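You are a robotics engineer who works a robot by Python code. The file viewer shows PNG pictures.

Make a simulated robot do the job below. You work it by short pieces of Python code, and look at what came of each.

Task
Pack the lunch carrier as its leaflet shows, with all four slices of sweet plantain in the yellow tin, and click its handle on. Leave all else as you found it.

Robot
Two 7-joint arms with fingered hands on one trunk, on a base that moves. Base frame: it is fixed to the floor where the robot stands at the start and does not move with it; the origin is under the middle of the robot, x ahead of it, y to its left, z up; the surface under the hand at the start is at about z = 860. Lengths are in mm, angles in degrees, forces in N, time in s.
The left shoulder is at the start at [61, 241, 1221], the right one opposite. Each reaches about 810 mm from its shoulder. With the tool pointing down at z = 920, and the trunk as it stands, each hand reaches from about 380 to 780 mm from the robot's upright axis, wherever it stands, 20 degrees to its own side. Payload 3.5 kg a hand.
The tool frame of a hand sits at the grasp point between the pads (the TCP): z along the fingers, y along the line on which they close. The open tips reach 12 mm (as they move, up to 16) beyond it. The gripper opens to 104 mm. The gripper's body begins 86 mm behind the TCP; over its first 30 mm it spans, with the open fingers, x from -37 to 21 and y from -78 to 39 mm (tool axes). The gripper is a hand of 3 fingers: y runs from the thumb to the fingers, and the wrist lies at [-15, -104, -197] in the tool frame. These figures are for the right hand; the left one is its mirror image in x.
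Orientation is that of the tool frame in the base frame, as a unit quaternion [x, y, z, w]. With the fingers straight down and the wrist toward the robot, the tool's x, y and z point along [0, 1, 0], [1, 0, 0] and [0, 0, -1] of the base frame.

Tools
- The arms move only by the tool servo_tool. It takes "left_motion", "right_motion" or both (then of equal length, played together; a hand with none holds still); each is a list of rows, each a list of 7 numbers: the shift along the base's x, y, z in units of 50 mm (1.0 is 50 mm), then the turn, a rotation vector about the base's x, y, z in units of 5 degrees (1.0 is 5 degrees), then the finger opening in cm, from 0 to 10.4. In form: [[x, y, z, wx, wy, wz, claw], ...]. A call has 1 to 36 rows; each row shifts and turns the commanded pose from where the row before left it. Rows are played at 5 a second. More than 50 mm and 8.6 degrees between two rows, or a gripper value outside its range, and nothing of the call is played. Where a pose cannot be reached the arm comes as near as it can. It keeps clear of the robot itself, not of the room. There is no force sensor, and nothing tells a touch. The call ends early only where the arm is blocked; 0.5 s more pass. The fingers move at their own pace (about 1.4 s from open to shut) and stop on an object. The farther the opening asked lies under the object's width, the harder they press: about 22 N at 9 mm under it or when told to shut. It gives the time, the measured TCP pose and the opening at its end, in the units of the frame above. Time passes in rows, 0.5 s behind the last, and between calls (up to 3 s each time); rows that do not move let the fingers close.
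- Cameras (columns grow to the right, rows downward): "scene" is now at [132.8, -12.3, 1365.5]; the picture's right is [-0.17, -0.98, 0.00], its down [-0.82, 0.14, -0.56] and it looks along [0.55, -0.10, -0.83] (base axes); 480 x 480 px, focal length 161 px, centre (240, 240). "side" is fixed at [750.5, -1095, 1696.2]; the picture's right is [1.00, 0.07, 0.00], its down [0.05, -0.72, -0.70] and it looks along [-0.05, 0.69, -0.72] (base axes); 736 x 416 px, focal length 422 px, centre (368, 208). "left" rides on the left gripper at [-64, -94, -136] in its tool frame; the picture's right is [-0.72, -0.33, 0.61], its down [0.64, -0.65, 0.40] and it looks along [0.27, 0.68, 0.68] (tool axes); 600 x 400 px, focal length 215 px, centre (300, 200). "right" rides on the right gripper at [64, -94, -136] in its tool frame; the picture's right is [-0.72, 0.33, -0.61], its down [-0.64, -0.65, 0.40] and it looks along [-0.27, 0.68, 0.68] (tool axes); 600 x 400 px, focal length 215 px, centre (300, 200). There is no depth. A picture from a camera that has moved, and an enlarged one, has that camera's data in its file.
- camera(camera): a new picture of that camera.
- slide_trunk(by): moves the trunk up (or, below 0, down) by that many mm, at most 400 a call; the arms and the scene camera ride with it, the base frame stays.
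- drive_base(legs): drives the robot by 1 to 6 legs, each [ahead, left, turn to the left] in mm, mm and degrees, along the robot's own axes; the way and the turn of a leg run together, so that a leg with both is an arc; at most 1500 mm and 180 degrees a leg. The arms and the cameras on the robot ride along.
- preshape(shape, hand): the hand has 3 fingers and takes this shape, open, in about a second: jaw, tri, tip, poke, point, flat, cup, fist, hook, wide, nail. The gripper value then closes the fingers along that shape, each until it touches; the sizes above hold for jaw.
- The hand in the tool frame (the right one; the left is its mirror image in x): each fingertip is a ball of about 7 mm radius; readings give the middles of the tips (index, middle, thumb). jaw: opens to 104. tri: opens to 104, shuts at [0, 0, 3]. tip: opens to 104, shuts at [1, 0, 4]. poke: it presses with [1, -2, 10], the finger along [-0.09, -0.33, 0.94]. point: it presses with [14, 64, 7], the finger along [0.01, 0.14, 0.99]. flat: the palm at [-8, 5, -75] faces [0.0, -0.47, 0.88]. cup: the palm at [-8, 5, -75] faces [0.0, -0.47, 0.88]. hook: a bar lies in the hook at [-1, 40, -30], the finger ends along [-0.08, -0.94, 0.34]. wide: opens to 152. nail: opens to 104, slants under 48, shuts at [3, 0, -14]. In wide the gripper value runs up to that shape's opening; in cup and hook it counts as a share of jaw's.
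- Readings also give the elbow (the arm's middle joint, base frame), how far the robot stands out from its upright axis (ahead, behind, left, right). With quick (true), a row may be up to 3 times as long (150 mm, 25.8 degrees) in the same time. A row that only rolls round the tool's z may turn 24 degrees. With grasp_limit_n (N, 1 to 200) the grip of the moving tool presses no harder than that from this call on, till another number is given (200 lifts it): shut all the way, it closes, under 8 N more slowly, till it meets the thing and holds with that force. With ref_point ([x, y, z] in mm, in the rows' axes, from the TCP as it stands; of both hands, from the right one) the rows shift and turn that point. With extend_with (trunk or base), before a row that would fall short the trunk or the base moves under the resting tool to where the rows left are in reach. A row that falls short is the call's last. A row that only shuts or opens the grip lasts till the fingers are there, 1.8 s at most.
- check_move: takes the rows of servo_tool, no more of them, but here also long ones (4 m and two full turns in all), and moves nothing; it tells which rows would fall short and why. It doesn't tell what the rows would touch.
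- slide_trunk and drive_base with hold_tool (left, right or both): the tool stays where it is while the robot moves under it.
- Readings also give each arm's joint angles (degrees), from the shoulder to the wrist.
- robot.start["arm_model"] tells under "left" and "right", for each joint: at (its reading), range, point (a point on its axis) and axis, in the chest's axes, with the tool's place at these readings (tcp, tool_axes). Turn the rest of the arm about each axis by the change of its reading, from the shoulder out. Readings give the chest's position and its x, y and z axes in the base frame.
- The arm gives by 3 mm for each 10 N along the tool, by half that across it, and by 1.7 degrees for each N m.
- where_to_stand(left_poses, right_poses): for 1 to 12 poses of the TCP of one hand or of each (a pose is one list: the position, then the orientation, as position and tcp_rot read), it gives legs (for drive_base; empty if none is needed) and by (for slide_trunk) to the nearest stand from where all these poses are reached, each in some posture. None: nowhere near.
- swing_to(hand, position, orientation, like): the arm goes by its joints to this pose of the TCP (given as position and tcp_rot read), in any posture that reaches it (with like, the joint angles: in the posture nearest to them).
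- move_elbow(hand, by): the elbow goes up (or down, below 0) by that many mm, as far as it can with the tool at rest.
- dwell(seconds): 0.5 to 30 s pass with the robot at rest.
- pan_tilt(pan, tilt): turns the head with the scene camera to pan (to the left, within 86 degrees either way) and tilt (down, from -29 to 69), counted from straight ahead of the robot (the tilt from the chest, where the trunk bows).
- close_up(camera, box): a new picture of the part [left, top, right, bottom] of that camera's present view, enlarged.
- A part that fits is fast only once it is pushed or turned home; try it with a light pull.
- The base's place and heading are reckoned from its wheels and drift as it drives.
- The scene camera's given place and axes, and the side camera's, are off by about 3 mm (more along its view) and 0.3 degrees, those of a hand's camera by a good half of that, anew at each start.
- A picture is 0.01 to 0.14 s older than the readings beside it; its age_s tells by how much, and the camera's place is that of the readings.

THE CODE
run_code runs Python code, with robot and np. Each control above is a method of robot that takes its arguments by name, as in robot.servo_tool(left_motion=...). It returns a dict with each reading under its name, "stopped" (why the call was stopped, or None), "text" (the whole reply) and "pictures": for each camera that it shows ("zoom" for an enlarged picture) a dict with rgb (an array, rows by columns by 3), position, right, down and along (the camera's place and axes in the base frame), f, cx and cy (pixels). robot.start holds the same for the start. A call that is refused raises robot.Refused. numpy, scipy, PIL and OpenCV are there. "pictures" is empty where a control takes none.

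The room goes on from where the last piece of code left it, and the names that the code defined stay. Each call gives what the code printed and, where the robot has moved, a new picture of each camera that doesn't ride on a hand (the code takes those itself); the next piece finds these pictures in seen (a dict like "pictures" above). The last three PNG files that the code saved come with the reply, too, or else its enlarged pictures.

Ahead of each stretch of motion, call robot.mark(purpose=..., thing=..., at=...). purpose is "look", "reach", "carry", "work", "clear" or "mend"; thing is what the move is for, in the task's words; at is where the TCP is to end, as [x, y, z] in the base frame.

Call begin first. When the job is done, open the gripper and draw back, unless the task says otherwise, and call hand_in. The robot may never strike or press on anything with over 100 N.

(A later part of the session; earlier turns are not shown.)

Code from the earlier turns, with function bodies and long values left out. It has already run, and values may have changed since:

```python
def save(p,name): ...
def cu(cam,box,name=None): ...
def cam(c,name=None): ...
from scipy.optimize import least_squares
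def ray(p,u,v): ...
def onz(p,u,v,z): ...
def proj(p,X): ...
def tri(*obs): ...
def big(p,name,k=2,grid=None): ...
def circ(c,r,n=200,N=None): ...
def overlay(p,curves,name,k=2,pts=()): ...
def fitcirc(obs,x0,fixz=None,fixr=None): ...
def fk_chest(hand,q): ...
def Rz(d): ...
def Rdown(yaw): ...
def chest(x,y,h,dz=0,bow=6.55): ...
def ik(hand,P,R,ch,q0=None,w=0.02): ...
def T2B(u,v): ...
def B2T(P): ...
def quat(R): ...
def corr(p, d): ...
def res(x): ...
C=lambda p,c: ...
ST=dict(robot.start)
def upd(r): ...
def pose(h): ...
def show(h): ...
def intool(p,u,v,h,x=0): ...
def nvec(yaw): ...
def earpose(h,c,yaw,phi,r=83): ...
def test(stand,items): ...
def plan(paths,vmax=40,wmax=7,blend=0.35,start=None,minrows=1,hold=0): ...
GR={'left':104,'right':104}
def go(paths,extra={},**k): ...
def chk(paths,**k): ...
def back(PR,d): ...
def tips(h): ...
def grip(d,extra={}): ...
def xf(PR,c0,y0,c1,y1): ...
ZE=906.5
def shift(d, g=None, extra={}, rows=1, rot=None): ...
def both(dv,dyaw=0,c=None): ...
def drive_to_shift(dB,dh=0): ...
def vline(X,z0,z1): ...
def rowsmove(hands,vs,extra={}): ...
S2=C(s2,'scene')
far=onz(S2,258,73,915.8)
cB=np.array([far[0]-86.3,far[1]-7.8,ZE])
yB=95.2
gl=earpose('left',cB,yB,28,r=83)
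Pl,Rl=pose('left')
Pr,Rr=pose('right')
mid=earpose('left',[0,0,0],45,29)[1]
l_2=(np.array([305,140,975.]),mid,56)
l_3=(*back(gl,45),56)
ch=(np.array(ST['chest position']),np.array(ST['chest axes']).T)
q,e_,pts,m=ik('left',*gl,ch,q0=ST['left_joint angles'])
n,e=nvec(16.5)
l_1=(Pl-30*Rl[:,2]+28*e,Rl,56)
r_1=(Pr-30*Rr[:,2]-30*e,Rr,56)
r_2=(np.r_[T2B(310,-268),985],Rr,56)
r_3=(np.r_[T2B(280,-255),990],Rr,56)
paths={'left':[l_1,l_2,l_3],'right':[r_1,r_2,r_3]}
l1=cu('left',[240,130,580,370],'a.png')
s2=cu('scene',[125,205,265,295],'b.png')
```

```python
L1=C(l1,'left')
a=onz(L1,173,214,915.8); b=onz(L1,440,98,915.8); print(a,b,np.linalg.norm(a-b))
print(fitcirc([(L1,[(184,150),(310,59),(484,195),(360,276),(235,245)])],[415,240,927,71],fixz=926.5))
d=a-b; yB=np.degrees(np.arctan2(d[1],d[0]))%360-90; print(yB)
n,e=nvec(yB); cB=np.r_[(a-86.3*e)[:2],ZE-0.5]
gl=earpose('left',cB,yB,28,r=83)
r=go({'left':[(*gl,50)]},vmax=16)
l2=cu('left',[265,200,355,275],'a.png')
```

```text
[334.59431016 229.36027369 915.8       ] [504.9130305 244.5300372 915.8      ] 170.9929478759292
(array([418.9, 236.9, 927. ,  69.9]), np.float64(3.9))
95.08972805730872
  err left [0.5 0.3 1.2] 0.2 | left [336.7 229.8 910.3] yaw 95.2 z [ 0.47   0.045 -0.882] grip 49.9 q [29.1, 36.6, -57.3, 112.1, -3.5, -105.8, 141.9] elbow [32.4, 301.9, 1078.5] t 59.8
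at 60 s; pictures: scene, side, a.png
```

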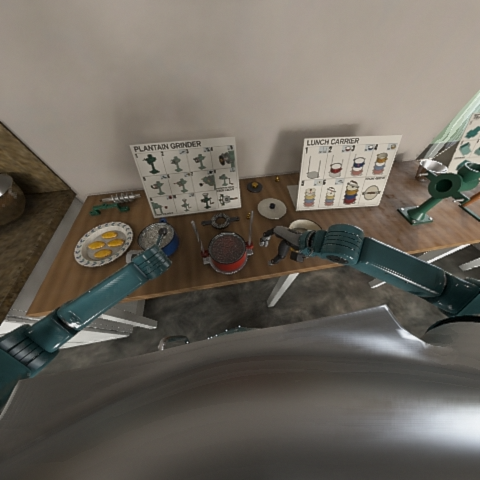

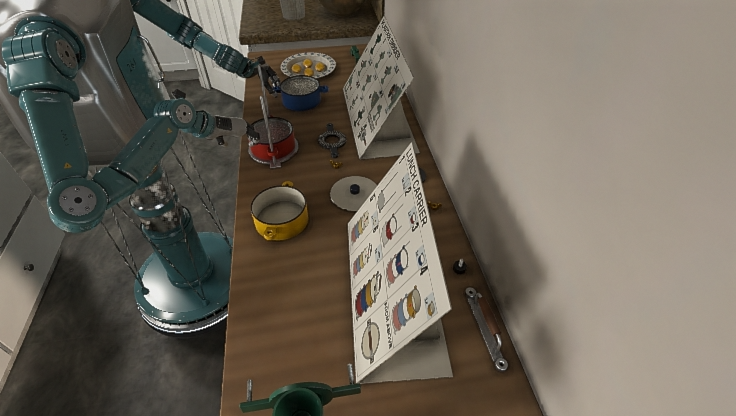

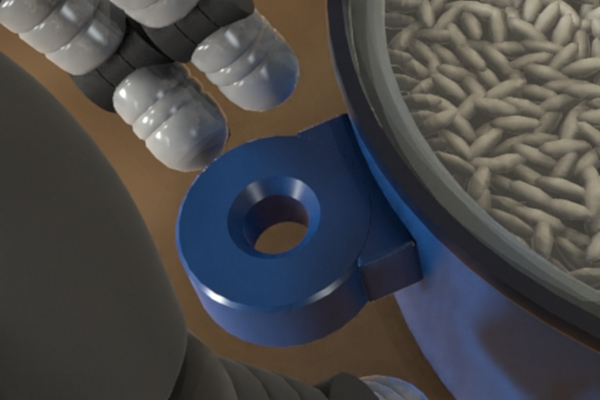

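```python
v=(1.5*e+np.array([0,0,-1.0]))/50
r=upd(robot.servo_tool(left_motion=[[*v.tolist(),0,0,0,4.0],[0,0,0,0,0,0,0]])); GR['left']=0; show('left'); print(ST['left_fingertips'])
l2=cu('left',[265,200,355,275],'a.png')
c1=np.r_[T2B(357,210),cB[2]]; y1=16.6
PL=pose('left')
def tinpath(t): return xf(PL,cB,yB,cB+(c1-cB)*t,yB+(y1-yB)*t)
gr1=earpose('right',c1,y1,27,r=83.5)
Rr=gr1[1]
lp=[(*tinpath(t),0) for t in (0.25,0.5,0.75,1,1)]
rp=[(np.r_[T2B(270,-200),990],Rr,44),(np.r_[T2B(268,-120),990],Rr,44),(np.r_[T2B(268,-40),990],Rr,44),(np.r_[T2B(280,45),985],Rr,50),(*back(gr1,40),56)]
paths={'left':lp,'right':rp}
chk(paths,vmax=28,wmax=5)
```

```text
left [334.2 230.  907.9] yaw 95.1 z [ 0.468  0.04  -0.883] grip 26.6 q [28.8, 36.6, -57.4, 112.1, -3.6, -105.6, 142.0] elbow [27.0, 302.3, 1078.9] t 61.5
[[-6.5, 18.9, 3.7], [10.4, 18.3, 3.1], [0.0, -18.6, 1.7]]
every row is in reach
left fingertips at the last pose, as now bent (base frame): [[297.0, 368.0, 907.0], [291.0, 383.0, 900.0], [258.0, 363.0, 906.0]]
right fingertips at the last pose, as now bent (base frame): [[360.0, 204.0, 944.0], [364.0, 189.0, 937.0], [294.0, 178.0, 942.0]]
at 61 s; pictures: scene, side, a.png
```

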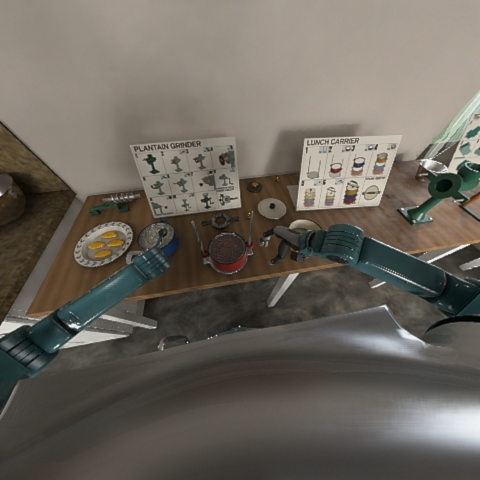

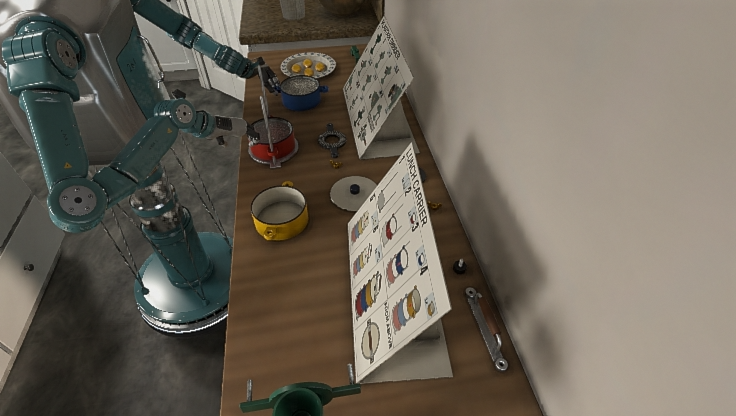

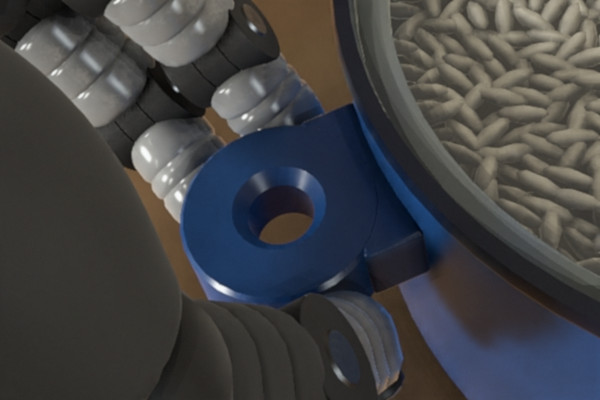

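```python
robot.mark(purpose='work',thing='blue tin',at=lp[-1][0].round().tolist())
r=go(paths,vmax=28,wmax=5)
l2=cu('left',[265,200,355,275],'a.png')
r1=cu('right',[60,90,400,340],'b.png')
s2=cu('scene',[100,205,265,295],'c.png')
```

```text
err left [ 1.1 -1.3 -0.6] 0.5 | left [276.1 368.4 907.3] yaw 16.9 z [ 0.132 -0.446 -0.886] grip 20.8 q [4.0, 74.8, -29.4, 92.4, 104.5, -22.8, -2.1] elbow [-94.5, 400.9, 1212.4] t 67.7
  err right [0.2 1.4 0.1] 0.3 | right [328.8 188.9 944.9] yaw 16.8 z [-0.13   0.438 -0.889] grip 54.6 q [52.1, -10.3, -79.9, 75.1, 12.0, -63.7, 92.7] elbow [255.0, -220.4, 1113.2] t 67.7
at 68 s; pictures: scene, side, a.png, b.png, c.png
```

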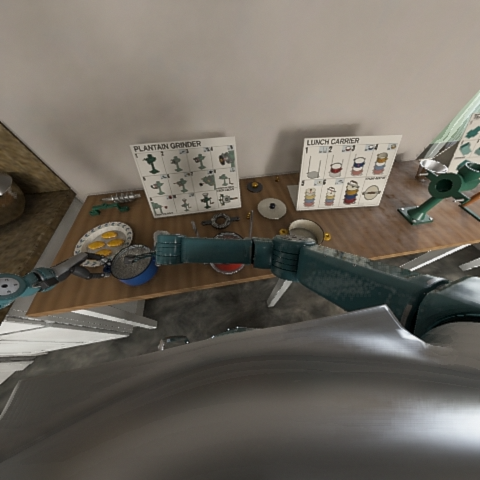

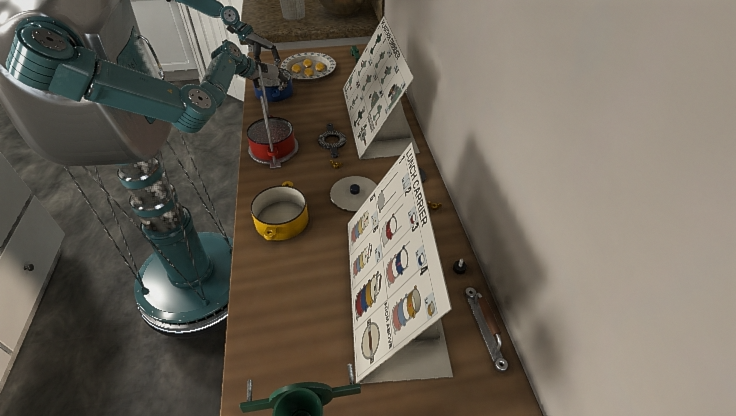

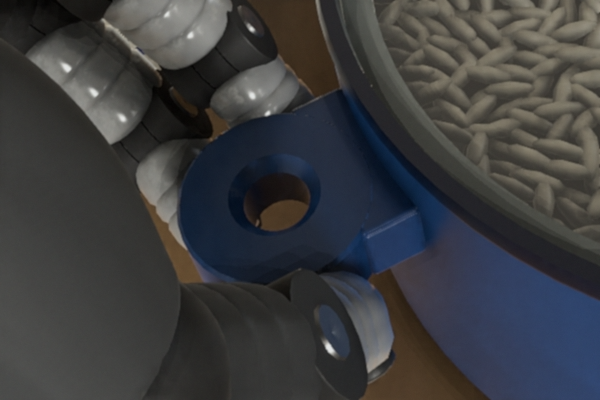

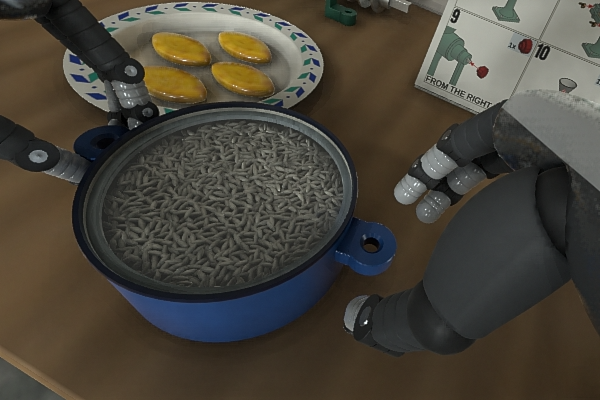

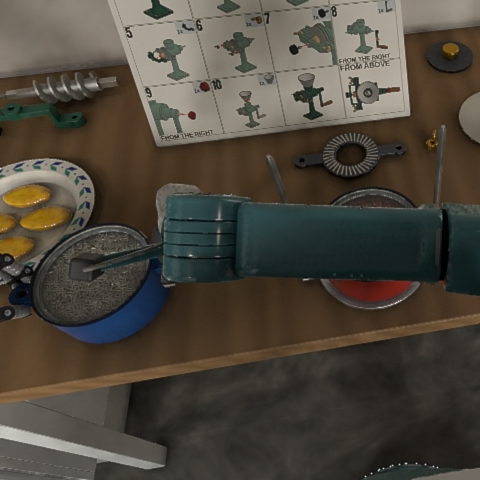

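```python
print(ST['left_fingertips'])
R1=C(r1,'right'); L2=C(l2,'left')
b=onz(R1,372,245,915.8); a=onz(L2,275,194,915.8); print(a,b,np.linalg.norm(a-b),onz(R1,103,143,915.8))
d=a-b; y1=np.degrees(np.arctan2(d[1],d[0]))-90; print(y1)
n,e=nvec(y1); c1=np.r_[(b+86.3*e)[:2],ZE]
gr1=earpose('right',c1,y1,27,r=83)
robot.mark(purpose='reach',thing='blue tin',at=gr1[0].round().tolist())
r=go({'right':[(*gr1,50)]},vmax=16)
r2=cu('right',[245,200,335,275],'a.png')
```

```text
[[-5.7, 19.7, 5.3], [10.8, 12.6, 2.5], [-1.5, -16.7, 2.7]]
[279.08700567 370.17105005 915.8       ] [334.64344895 205.90681203 915.8       ] 173.40489693533516 [273.93886609 371.66822823 915.8       ]
18.68624988846652
  err right [-0.2 -1.1 -0.6] 0.5 | right [333.9 206.4 909. ] yaw 18.2 z [-0.142  0.434 -0.89 ] grip 49.7 q [54.3, -14.5, -86.0, 62.0, 14.5, -53.4, 95.3] elbow [247.4, -197.6, 1124.3] t 69.7
at 70 s; pictures: scene, side, a.png
```

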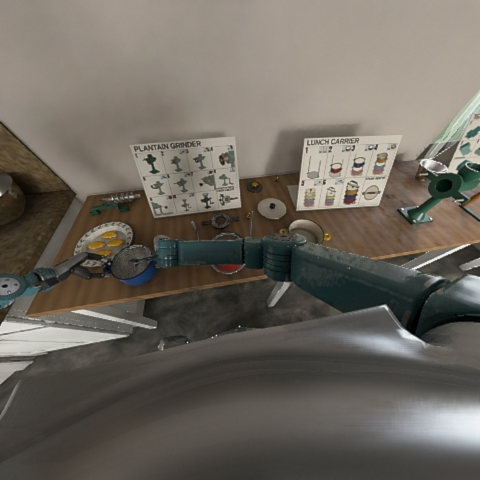

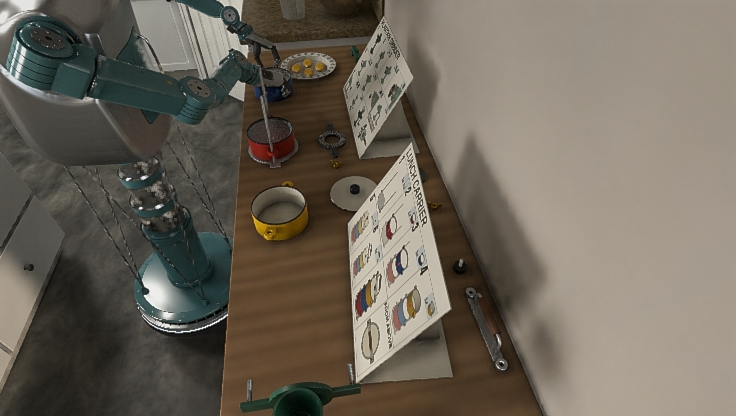

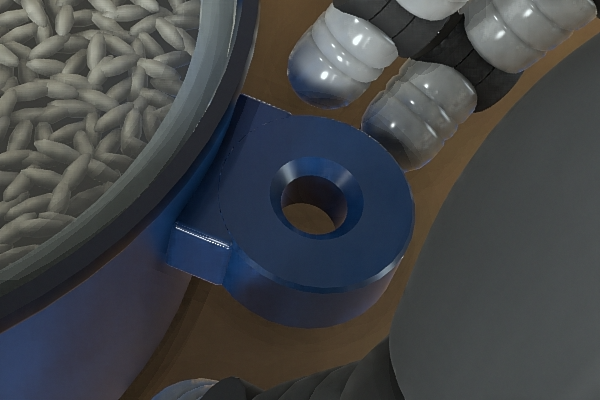

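```python
robot.mark(purpose='reach',thing='blue tin',at=gr1[0].round().tolist())
v=(np.array([0,0,2.3])+1.0*e)/50; w=(1.0*n)/50
r=upd(robot.servo_tool(left_motion=[[0,0,0,0,0,0,3.8],[*v.tolist(),0,0,0.25,3.8],[0,0,0,0,0,0,0]],right_motion=[[0,0,0,0,0,0,4.2],[*w.tolist(),0,0,0,3.8],[0,0,0,0,0,0,0]]))
GR['left']=GR['right']=0
for h in('left','right'): show(h); print(ST[h+'_fingertips'])
r2=cu('right',[245,200,335,275],'a.png')
l2=cu('left',[265,200,355,275],'b.png')
```

```text
left [274.1 370.3 910.5] yaw 17.8 z [ 0.14  -0.441 -0.887] grip 24.3 q [3.6, 75.8, -29.8, 93.2, 103.7, -21.4, 0.0] elbow [-97.7, 401.2, 1214.8] t 72.8
[[-6.2, 23.5, 4.2], [10.7, 18.7, 2.8], [-0.9, -15.7, 1.4]]
right [333.6 206.8 908.9] yaw 18.2 z [-0.142  0.434 -0.89 ] grip 25.4 q [54.3, -14.6, -86.0, 61.9, 14.5, -53.2, 95.2] elbow [247.4, -197.6, 1124.3] t 72.8
[[5.2, 20.2, 3.3], [-11.3, 20.9, 2.3], [0.5, -16.2, 1.7]]
at 73 s; pictures: scene, side, a.png, b.png
```

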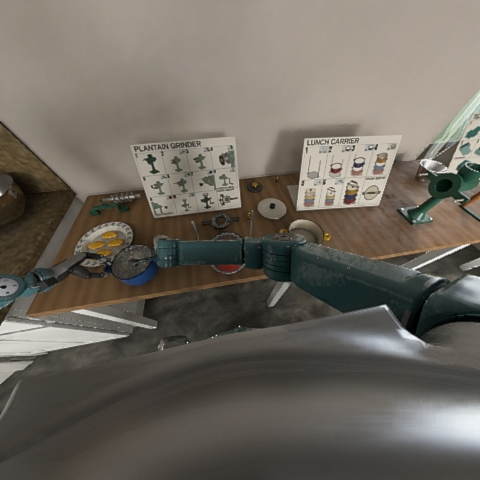

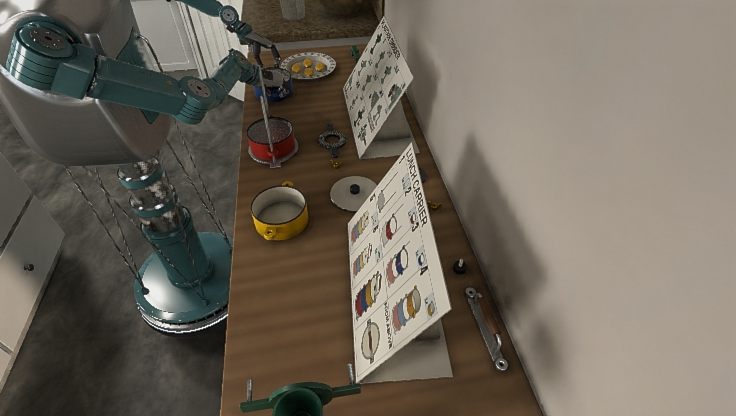

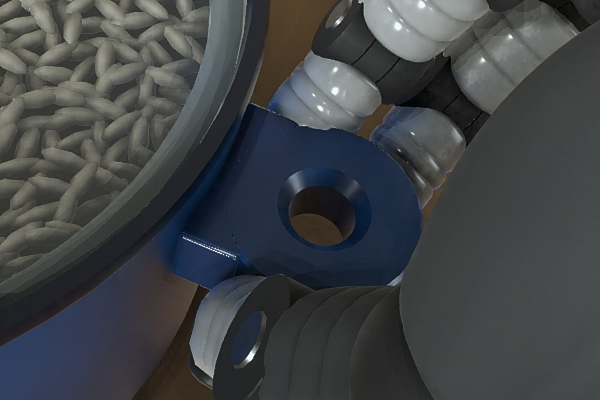

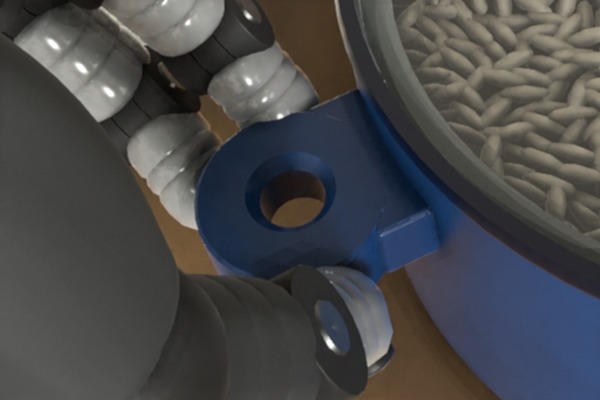

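```python
robot.mark(purpose='carry',thing='blue tin',at=[402,-128,1172])
cur=(pose('left')[0]+pose('right')[0])/2
tg=np.array([376.8,-44.9,1172])
W=[both([0,0,25]),both([*T2B(0,-8),150],-0.5),both([*T2B(0,-95),266],-1.5),both(tg-cur,-3.0)]
paths={h:[w[h] for w in W] for h in('left','right')}
chk(paths,vmax=28)
```

```text
every row is in reach
left fingertips at the last pose, as now bent (base frame): [[377.0, 38.0, 1172.0], [369.0, 51.0, 1165.0], [339.0, 33.0, 1171.0]]
right fingertips at the last pose, as now bent (base frame): [[421.0, -117.0, 1172.0], [426.0, -132.0, 1164.0], [388.0, -132.0, 1170.0]]
at 73 s; pictures: scene, side
```

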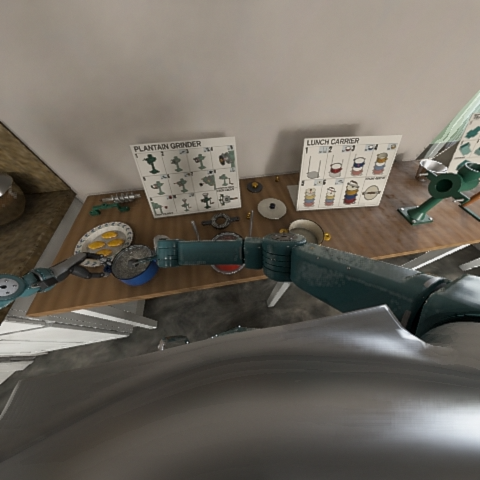

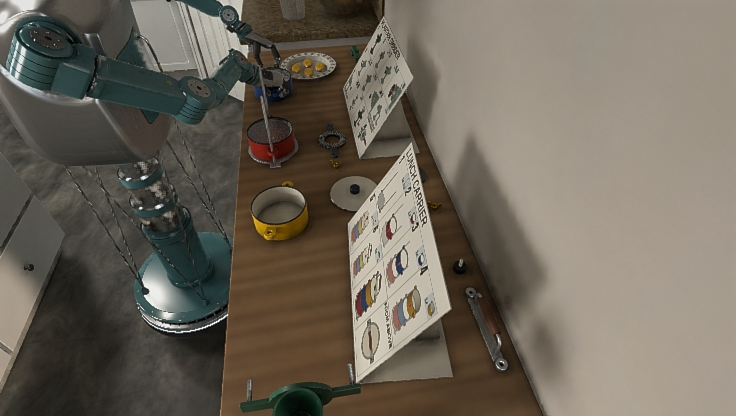

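```python
r=go({h:paths[h][:1] for h in paths},vmax=14)
r2=cu('right',[245,200,335,275],'a.png')
l2=cu('left',[265,200,355,275],'b.png')
print(ST['left_fingertips'],ST['right_fingertips'])
```

```text
err left [2.5 0.4 0.6] 0.1 | left [276.6 370.7 936.1] yaw 17.8 z [ 0.139 -0.442 -0.886] grip 23.3 q [3.1, 80.3, -28.9, 96.9, 104.1, -21.0, 3.7] elbow [-97.7, 410.0, 1240.3] t 74.1
  err right [ 0.8 -0.6  0.9] 0.2 | right [334.4 206.2 934.8] yaw 18.1 z [-0.141  0.432 -0.891] grip 25.3 q [55.9, -13.7, -84.3, 66.4, 16.1, -57.5, 94.1] elbow [259.3, -200.1, 1131.3] t 74.1
[[-6.2, 23.5, 4.2], [10.7, 18.7, 2.8], [-0.9, -15.7, 1.4]] [[5.4, 19.7, 2.7], [-11.3, 20.9, 2.3], [0.5, -16.2, 1.7]]
at 74 s; pictures: scene, side, a.png, b.png
```

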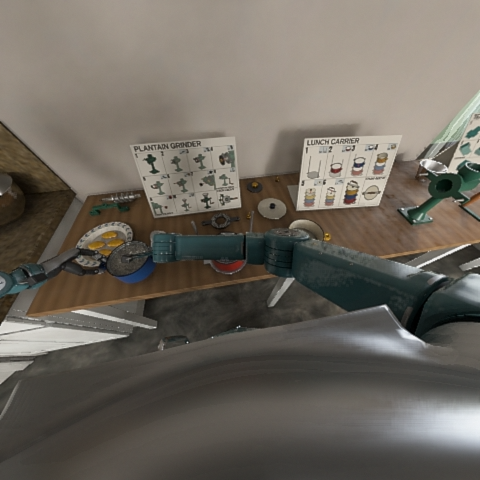

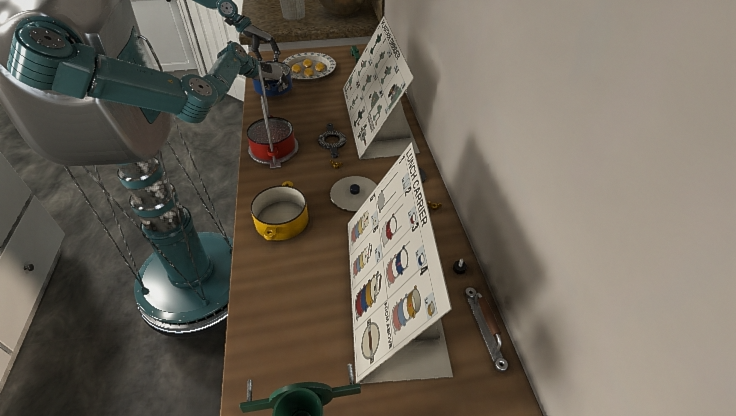

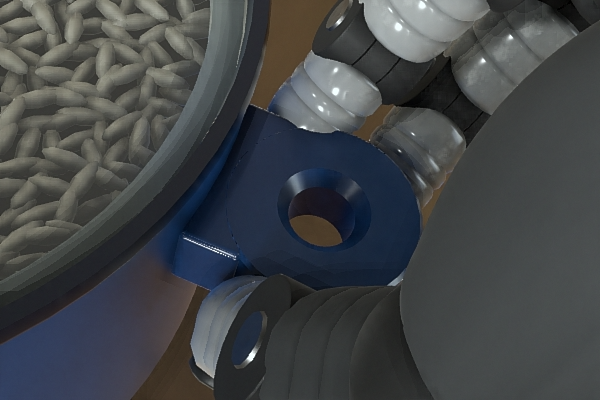

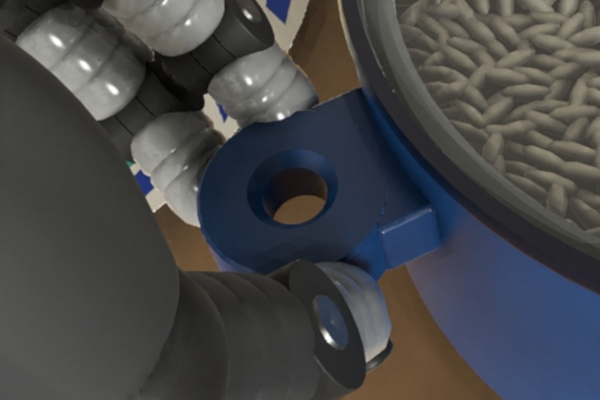

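```python
cur=(pose('left')[0]+pose('right')[0])/2
W=[both([*T2B(0,-8),125],-0.5),both([*T2B(0,-95),240],-1.3),both(tg-cur,-2.5)]
paths={h:[w[h] for w in W] for h in('left','right')}
r=go(paths,vmax=26)
s2=cu('scene',[178,178,272,280],'a.png')
l1=cu('left',[270,210,400,350],'b.png')
r1=cu('right',[205,210,335,350],'c.png')
```

```text
err left [ 0.9  1.  -1.8] 0.2 | left [ 352.4   39.5 1170.9] yaw 15.4 z [ 0.122 -0.449 -0.885] grip 23.1 q [63.0, 37.5, -47.7, 134.0, 50.6, -92.8, 86.4] elbow [129.0, 328.7, 1193.6] t 79.7
  err right [ 1.4  0.6 -0.4] 0.5 | right [ 403.5 -127.7 1170.9] yaw 16.1 z [-0.125  0.433 -0.893] grip 24.2 q [84.9, 54.0, -72.0, 131.1, 62.5, -69.0, 85.7] elbow [300.8, -527.6, 1282.9] t 79.7
at 80 s; pictures: scene, side, a.png, b.png, c.png
```

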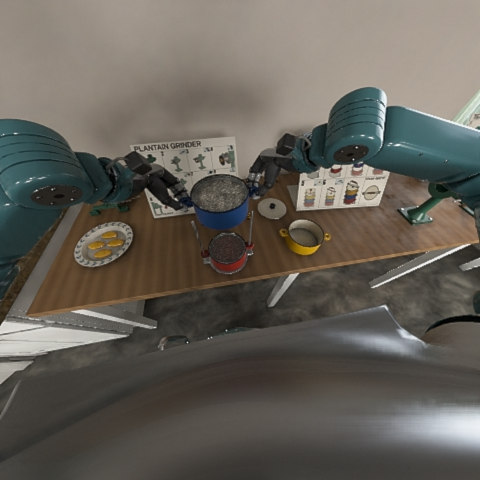

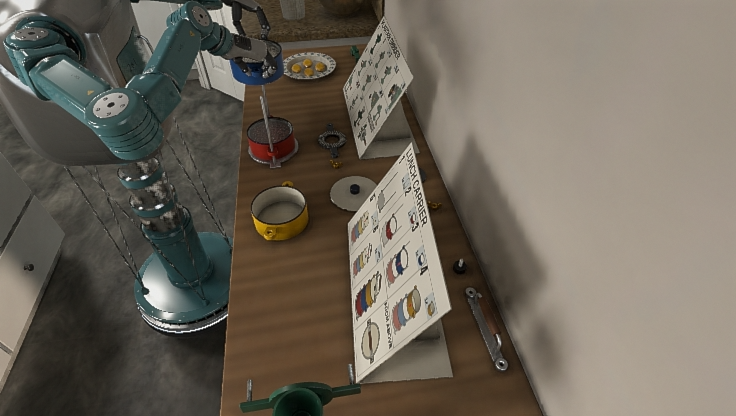

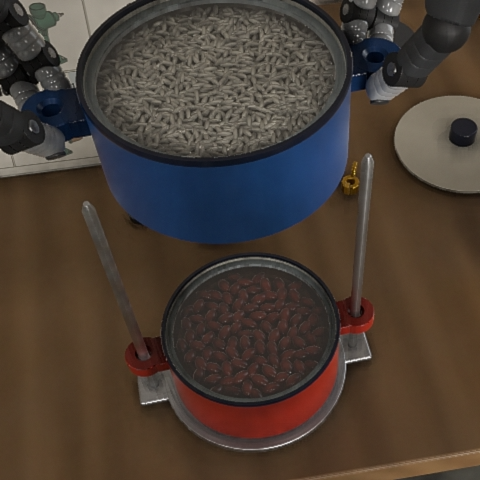

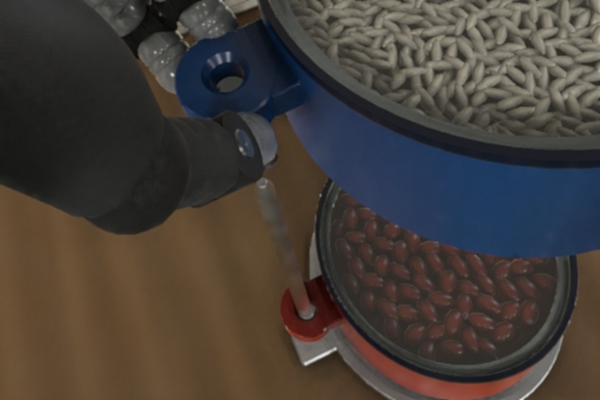

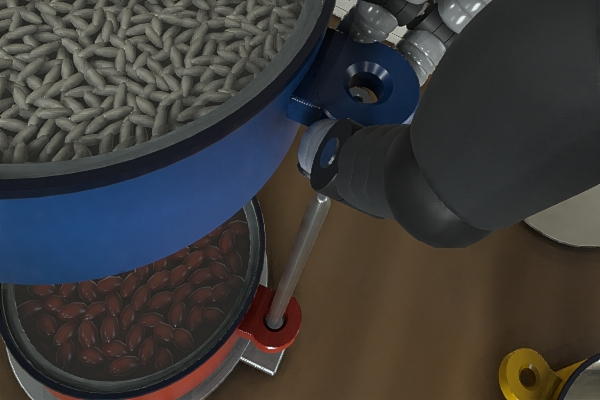

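```python
L1,R1,S2=C(l1,'left'),C(r1,'right'),C(s2,'scene')
def align(ob):
    zs=dict(hL=pose('left')[0][2]+6,hR=pose('right')[0][2]+5.5,tL=1102.5,tR=1102.5)
    X={}
    for k,o in ob.items():
        X[k]=[onz(*a,zs[k]) for a in o]; print(k,tri(*o) if len(o)>1 else '',[x.round(1) for x in X[k]])
    dL=[(t-h)[:2] for t,h in zip(X['tL'],X['hL'])]; dR=[(t-h)[:2] for t,h in zip(X['tR'],X['hR'])]
    print('dL',np.round(dL,1),'dR',np.round(dR,1))
    dL=np.mean(dL,0); dR=np.mean(dR,0); n,e=nvec(16.4)
    return (dL+dR)/2, np.degrees((dR-dL)@n[:2]/173)
d,dy=align(dict(hL=[(L1,224,72),(S2,48,108)],tL=[(L1,263,183),(S2,86,205)],hR=[(R1,369,83),(S2,374,57)],tR=[(R1,323,197),(S2,368,156)]))
print(d,dy)
```

```text
hL (array([ 357.4,   39.6, 1175. ]), [0.4, 0.4]) [array([ 355.8,   39.6, 1176.9]), array([ 355.8,   38.4, 1176.9])]
tL (array([ 356.1,   38.6, 1100.4]), [0.4, 0.4]) [array([ 355. ,   38.7, 1102.5]), array([ 354.7,   37.5, 1102.5])]
hR (array([ 405.3, -128.6, 1174.5]), [1.7, 1.7]) [array([ 403.1, -130.5, 1176.4]), array([ 404.3, -127.1, 1176.4])]
tR (array([ 399.7, -129.8, 1104.7]), [2.0, 2.0]) [array([ 399.9, -131.4, 1102.5]), array([ 402.9, -128.1, 1102.5])]
dL [[-0.9 -0.9]
 [-1.1 -0.9]] dR [[-3.2 -0.9]
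 [-1.4 -1. ]]
[-1.64783126 -0.92168667] -0.4182010123367688
at 80 s; pictures: none, as the robot has not moved
```

```python
robot.mark(purpose='carry',thing='blue tin',at=[402,-128,981])
def thread(d,dy,ztop):
    z=(pose('left')[0][2]+pose('right')[0][2])/2
    w1=both([d[0],d[1],-10],dy)
    rows=plan({h:[w1[h]] for h in w1},vmax=40,minrows=1)
    rest=z-10-1114; k=int(np.ceil(rest/17))
    dz=[-rest/k]*k+[-7,-6,-6,-6,-8]
    for key in rows: rows[key]+=[[0,0,x/50,0,0,0,0] for x in dz]
    r=upd(robot.servo_tool(**rows)); show('left'); show('right')
thread(d,dy,1103)
s2=cu('scene',[178,190,272,285],'a.png')
l1=cu('left',[265,200,355,290],'b.png')
r1=cu('right',[245,200,335,290],'c.png')
```

```text
left [ 350.5   37.  1082.6] yaw 15.0 z [ 0.118 -0.45  -0.885] grip 23.0 q [50.5, 41.2, -54.7, 133.5, 36.7, -81.0, 84.8] elbow [87.1, 337.0, 1149.5] t 82.1
right [ 400.9 -130.4 1080.1] yaw 15.4 z [-0.119  0.431 -0.894] grip 23.7 q [73.2, 54.8, -78.9, 131.3, 45.1, -61.5, 89.5] elbow [290.6, -531.9, 1239.2] t 82.1
at 82 s; pictures: scene, side, a.png, b.png, c.png
```

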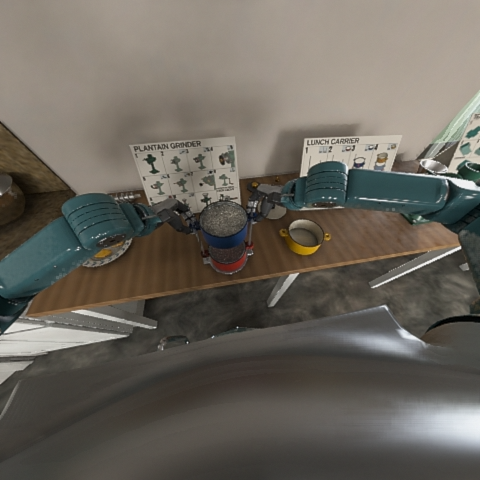

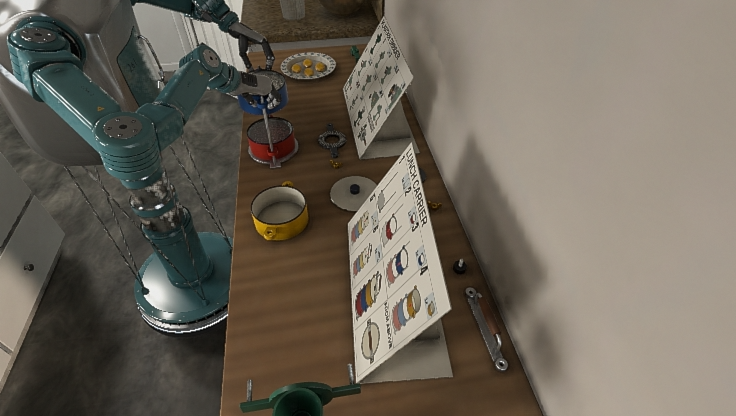

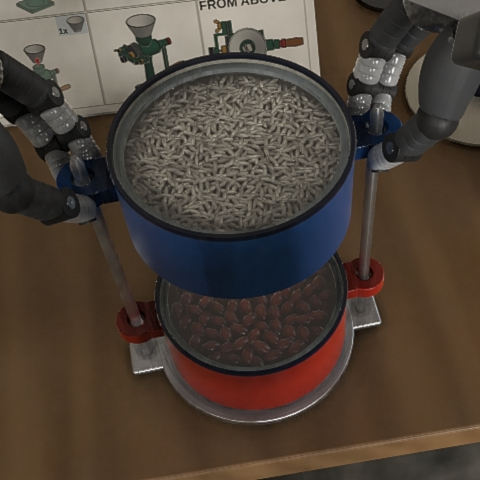

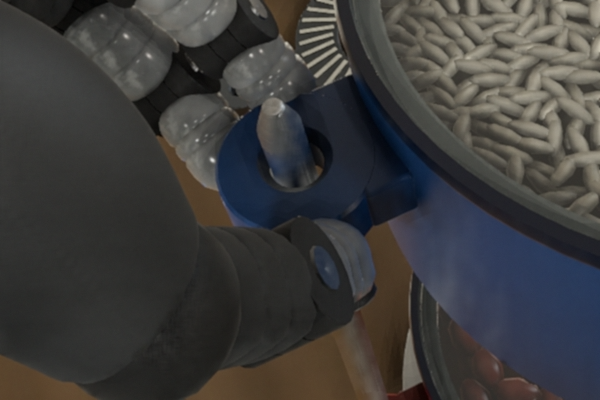

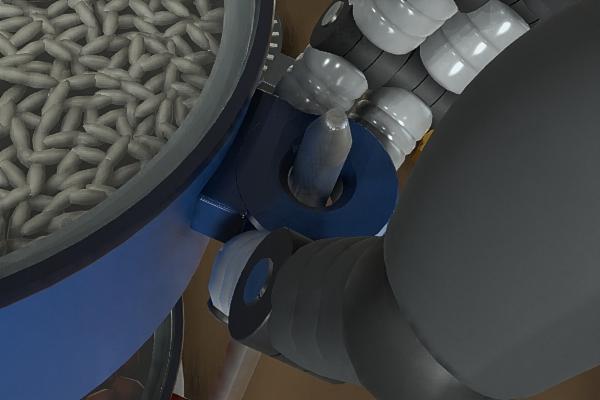

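```python
S2=C(s2,'scene')
x,_=fitcirc([(S2,[(107,150),(230,54),(356,135),(228,240),(150,212),(320,208)])],[378,-45,1098,71],fixr=71.1); print('blue rim',x)
def zfor(p,u,v,c,r):
    f=lambda z: np.hypot(*(onz(p,u,v,z[0])[:2]-c[:2]))-r
    return least_squares(f,[c[2]-60]).x[0]
def rimfit(p,pts,x0):
    f=lambda x:[np.hypot(*(onz(p,u,v,x[2])[:2]-x[:2]))-71.1 for u,v in pts]
    return least_squares(f,x0).x
print([round(zfor(S2,u,v,x,70),1) for u,v in [(240,298),(180,285),(310,274)]])
xr=rimfit(S2,[(155,300),(347,280),(255,374),(190,355),(320,350)],[378,-45,934]); print('red rim',xr)
print([round(zfor(S2,u,v,xr,70),1) for u,v in [(255,406),(200,393),(315,383)]])
```

```text
blue rim [ 385.   -45.7 1090.4   71. ]
[np.float64(1027.8), np.float64(1028.6), np.float64(1029.7)]
red rim [383.11024032 -45.83729362 929.74969677]
[np.float64(872.6), np.float64(864.0), np.float64(875.9)]
at 82 s; pictures: none, as the robot has not moved
```

```python
dz=[-10,-18,-22,-20,-15,-10,-6]; print(sum(dz))
r=rowsmove(['left','right'],[[0,0,z] for z in dz])
d2=cu('side',[235,100,315,175],'a.png')
s2=cu('scene',[190,205,270,285],'b.png')
l1=cu('left',[265,200,355,290],'c.png')
```

```text
-101
left [349.8  37.6 981.5] yaw 15.0 z [ 0.119 -0.451 -0.885] grip 23.0 q [38.5, 42.1, -61.0, 125.5, 22.2, -66.0, 83.8] elbow [50.2, 326.6, 1111.8] t 84.0
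right [ 400.9 -129.1  979.5] yaw 15.4 z [-0.118  0.433 -0.894] grip 23.8 q [60.0, 52.5, -83.8, 123.5, 28.0, -51.7, 91.8] elbow [274.7, -528.6, 1189.8] t 84.0
at 84 s; pictures: scene, side, a.png, b.png, c.png
```

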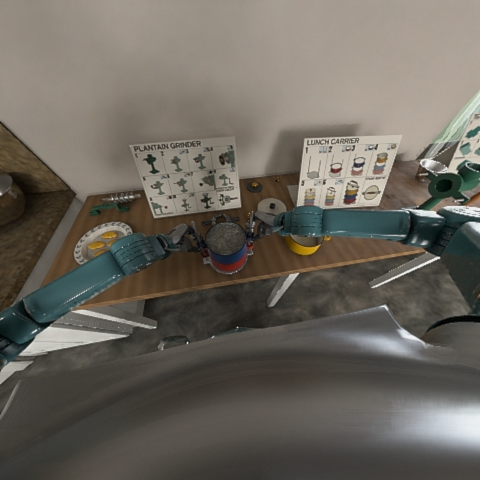

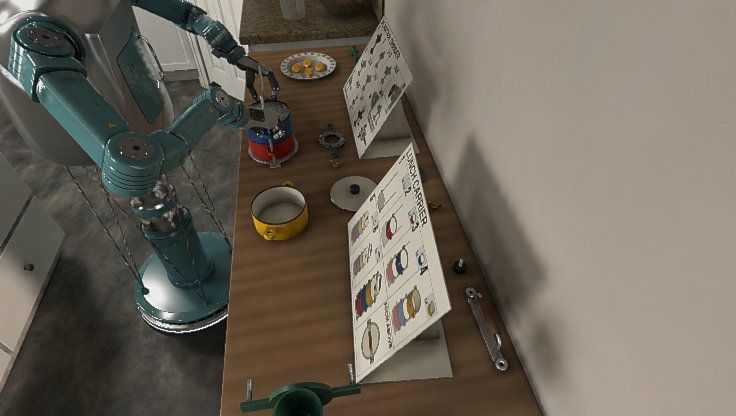

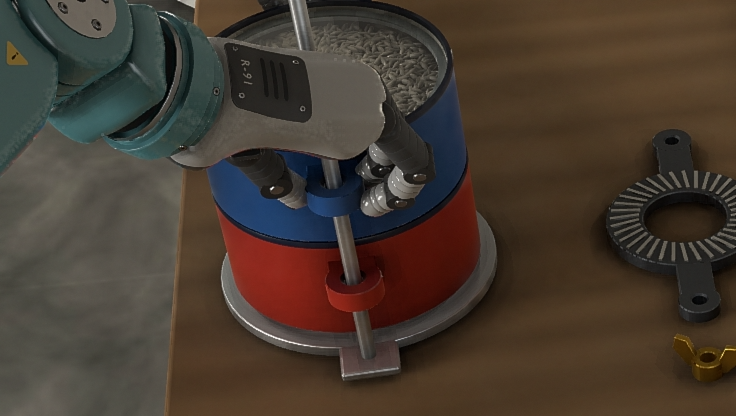

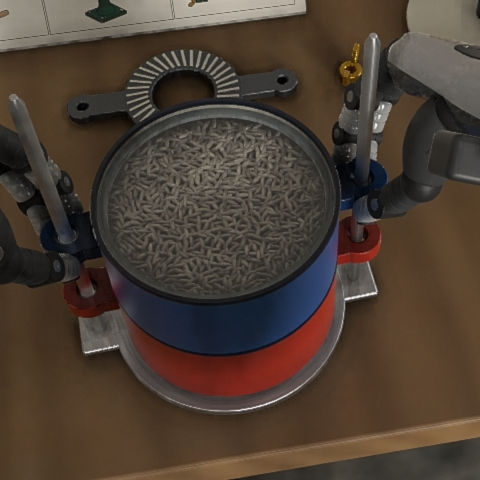

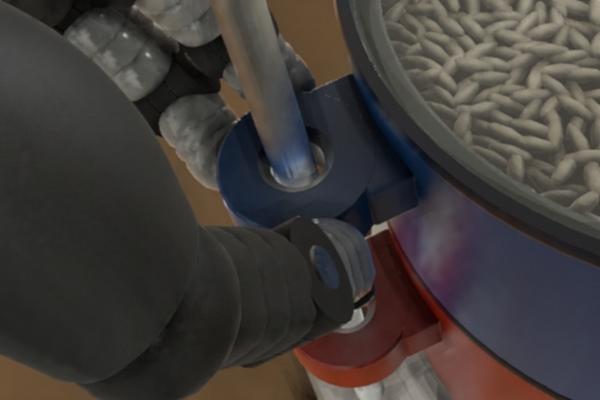

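```python
ry=cu('scene',[270,210,340,265],'a.png')
```

```text
at 84 s; pictures: a.png
```

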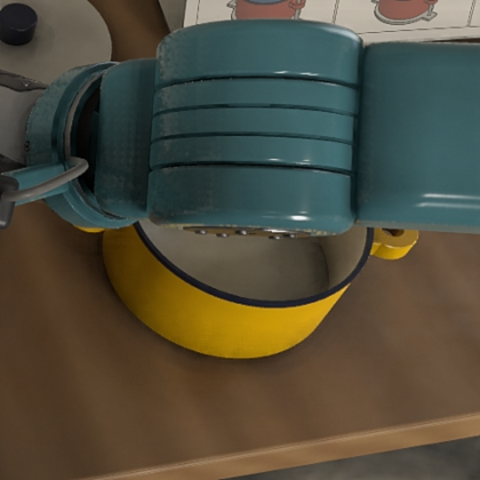

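```python
n,e=nvec(16.0)
Pl,Rl=pose('left'); Pr,Rr=pose('right')
robot.mark(purpose='clear',thing='blue tin',at=(Pr-30*Rr[:,2]-30*e).round().tolist())
r=upd(robot.servo_tool(left_motion=[[0,0,-2/50,0,0,0,0],[0,0,0,0,0,0,5.2]],right_motion=[[0,0,-1.5/50,0,0,0,0],[0,0,0,0,0,0,5.2]])); GR['left']=GR['right']=52
show('left'); show('right')
Pl,Rl=pose('left'); Pr,Rr=pose('right')
cY=np.array([470.4,-352.8,ZE]); yY=-2.9
gr=earpose('right',cY,yY,25,r=83)
robot.mark(purpose='reach',thing='yellow tin',at=gr[0].round().tolist())
RL22=earpose('left',cY,16.4,22)[1]
lp=[(Pl-30*Rl[:,2]+30*e,Rl,54),(np.r_[T2B(300,18),1035],RL22,48),(np.r_[T2B(268,5),1040],RL22,44)]
rp=[(Pr-30*Rr[:,2]-30*e,Rr,54),(np.array([452,-380,995.]),earpose('right',cY,2,25)[1],56),(*back(gr,42),56)]
r=go({'left':lp,'right':rp},vmax=34,blend=0.35)
r1=cu('right',[60,90,400,340],'a.png')
d2=cu('side',[225,85,345,250],'b.png')
```

```text
left [350.6  36.4 979.1] yaw 14.6 z [ 0.116 -0.453 -0.884] grip 51.6 q [38.3, 41.9, -61.1, 125.2, 22.1, -65.6, 83.6] elbow [47.9, 326.9, 1113.3] t 85.5
right [ 399.9 -129.   979.1] yaw 15.5 z [-0.12   0.434 -0.893] grip 51.7 q [59.9, 52.4, -83.8, 123.3, 27.9, -51.5, 91.7] elbow [275.3, -528.7, 1189.7] t 85.5
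  err left [27.1 17.6 -5.2] 0.5 | left [ 286.8   84.1 1034.8] yaw 16.7 z [ 0.113 -0.363 -0.925] grip 47.4 q [39.1, 54.9, -56.1, 143.8, 28.1, -77.4, 86.7] elbow [11.2, 371.5, 1155.3] t 88.4
  err right [-9.4 57.5 34.3] 4.2 | right [ 455.8 -397.4  982. ] yaw 1.3 z [-0.008  0.428 -0.904] grip 54.6 q [57.4, 89.4, -84.0, 114.3, 55.0, -20.9, 65.8] elbow [152.0, -638.9, 1288.8] t 88.4
at 88 s; pictures: scene, side, a.png, b.png
```

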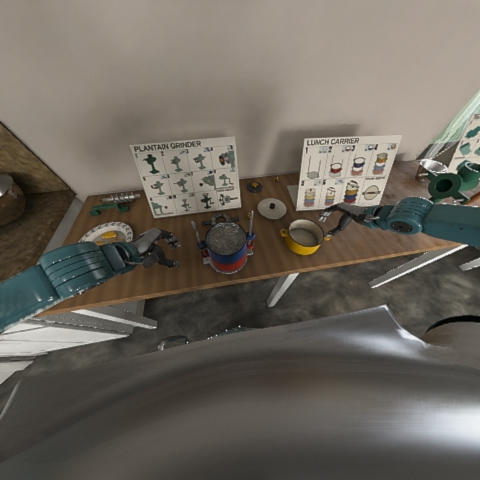

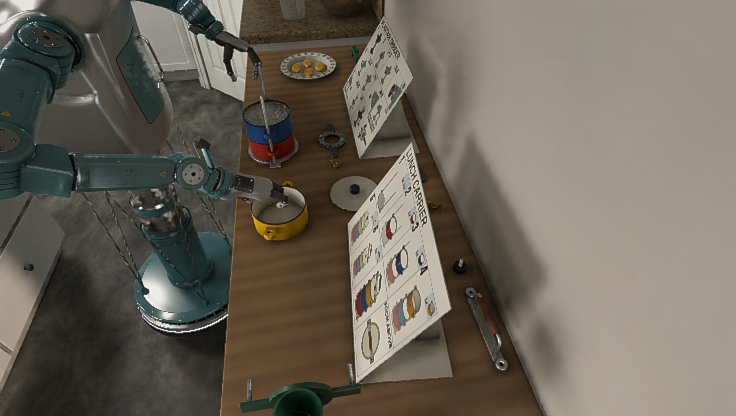

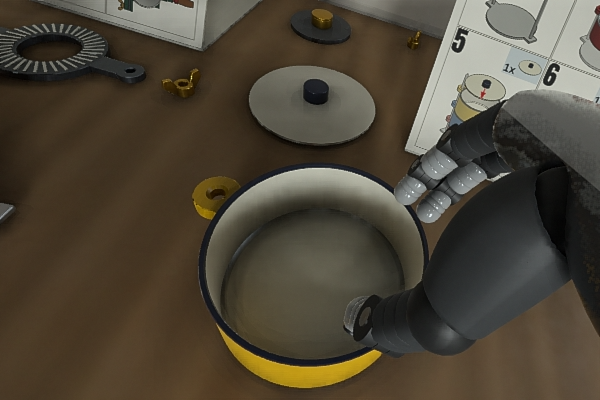

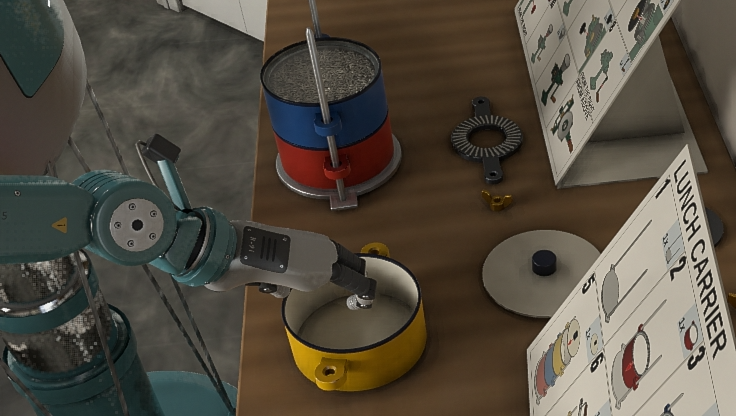

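```python
R1=C(r1,'right')
print(onz(R1,218,194,915.8),fitcirc([(R1,[(198,265),(320,163),(429,255),(310,367),(240,187)])],[470,-352,926,71],fixz=926.5))
lp=[(np.r_[T2B(312,5),1105],RL22,48),(np.r_[T2B(320,-40),1128],RL22,48)]
rp=[(np.array([463,-440,968.]),gr[1],56),(*back(gr,42),56)]
paths={'left':lp,'right':rp}
chk(paths,vmax=30)
r=go(paths,vmax=30)
r1=cu('right',[60,90,400,340],'a.png')
```

```text
[ 472.06654399 -268.98696023  915.8       ] (array([ 467.6, -354.4,  926. ,   71.6]), np.float64(0.6))
left hand would fall short: row 2 (row 2: joint 4 at its end (1 is at the shoulder); short by 12.0 mm and 0.0 degrees; another posture of the arm reaches the last pose; with extend_with the robot looks for a place from which the rows are in reach)
left fingertips at the last pose, as now bent (base frame): [[352.0, 37.0, 1125.0], [347.0, 52.0, 1119.0], [291.0, 25.0, 1124.0]]
right fingertips at the last pose, as now bent (base frame): [[500.0, -450.0, 947.0], [500.0, -466.0, 940.0], [429.0, -452.0, 946.0]]
  err left [-26.1  47.4 -73. ] 0.5 | left [ 294.5   82.1 1055. ] yaw 16.7 z [ 0.107 -0.366 -0.925] grip 46.0 q [44.3, 53.4, -55.5, 143.8, 33.3, -80.8, 86.9] elbow [31.0, 370.0, 1161.7] t 89.4
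  err right [-6.4 37.4 28.2] 2.1 | right [ 458.8 -417.5  975.9] yaw -0.8 z [ 0.007  0.426 -0.905] grip 54.6 q [56.4, 90.4, -84.5, 112.1, 55.9, -18.5, 65.3] elbow [147.3, -641.2, 1292.8] t 89.4
at 89 s; pictures: scene, side, a.png
```

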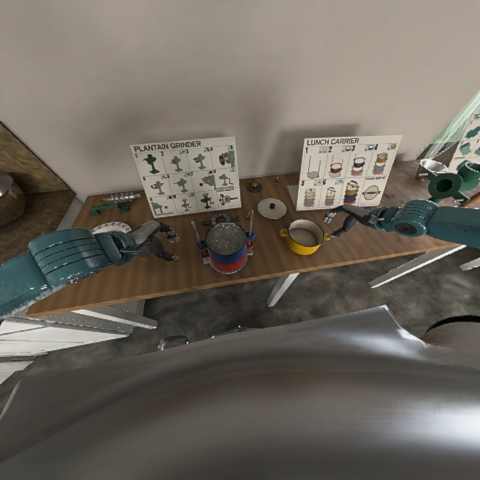

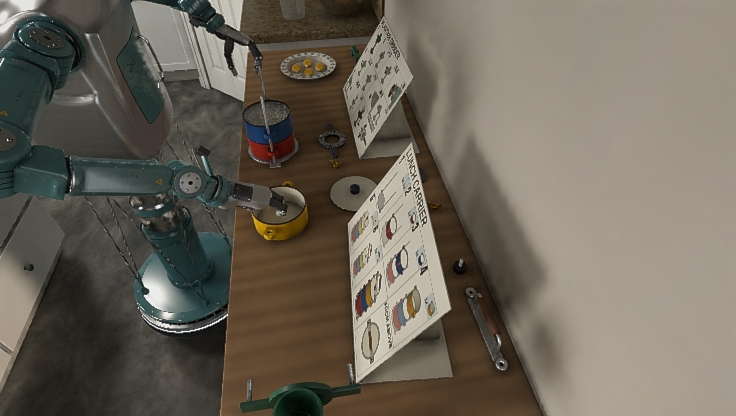

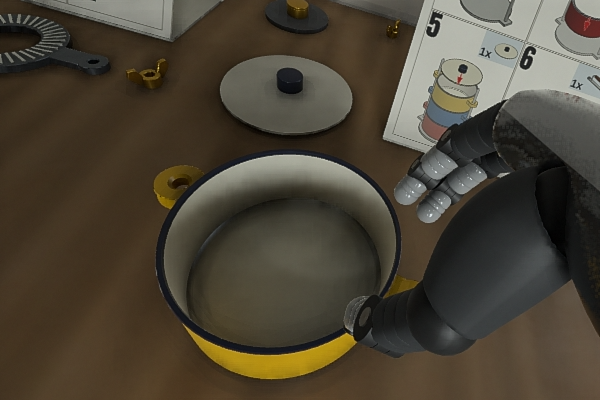

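```python
_go=go
def go(paths,extra={},force=False,**k):
    t=robot.check_move(**plan(paths,**k))['text']
    if 'every row is in reach' not in t and not force:
        print(t); raise RuntimeError('not in reach')
    return _go(paths,extra,**k)
R1=C(r1,'right')
a=onz(R1,178,183,915.8); x,_=fitcirc([(R1,[(155,255),(285,150),(401,245),(275,353),(200,177)])],[470,-352,926,71],fixz=926.5); print(a,x)
cY=np.array([468.2,-354.8,ZE]); gr=earpose('right',cY,yY,25,r=83)
lp=[(np.r_[T2B(350,14),1100],RL22,48),(np.r_[T2B(368,-30),1130],RL22,48)]
rp=[(np.array([463,-445,962.]),gr[1],56),(*back(gr,36),56)]
r=go({'left':lp,'right':rp},vmax=30)
r1=cu('right',[100,120,400,340],'a.png')
```

```text
[ 470.80590783 -265.12069712  915.8       ] [ 467.1 -351.4  925.9   71.1]
  err left [-0.1  1.4  1.1] 0.3 | left [ 364.9   56.9 1131.1] yaw 16.1 z [ 0.101 -0.359 -0.928] grip 47.9 q [61.1, 38.6, -52.7, 130.6, 45.2, -91.3, 82.4] elbow [119.7, 333.2, 1184.1] t 91.6
  err right [-0.1  0.4 -0.3] 0.4 | right [ 463.1 -454.   942. ] yaw -3.0 z [ 0.018  0.418 -0.908] grip 54.6 q [53.0, 89.1, -86.6, 104.1, 60.3, -11.8, 60.0] elbow [150.1, -639.0, 1283.4] t 91.6
at 92 s; pictures: scene, side, a.png
```

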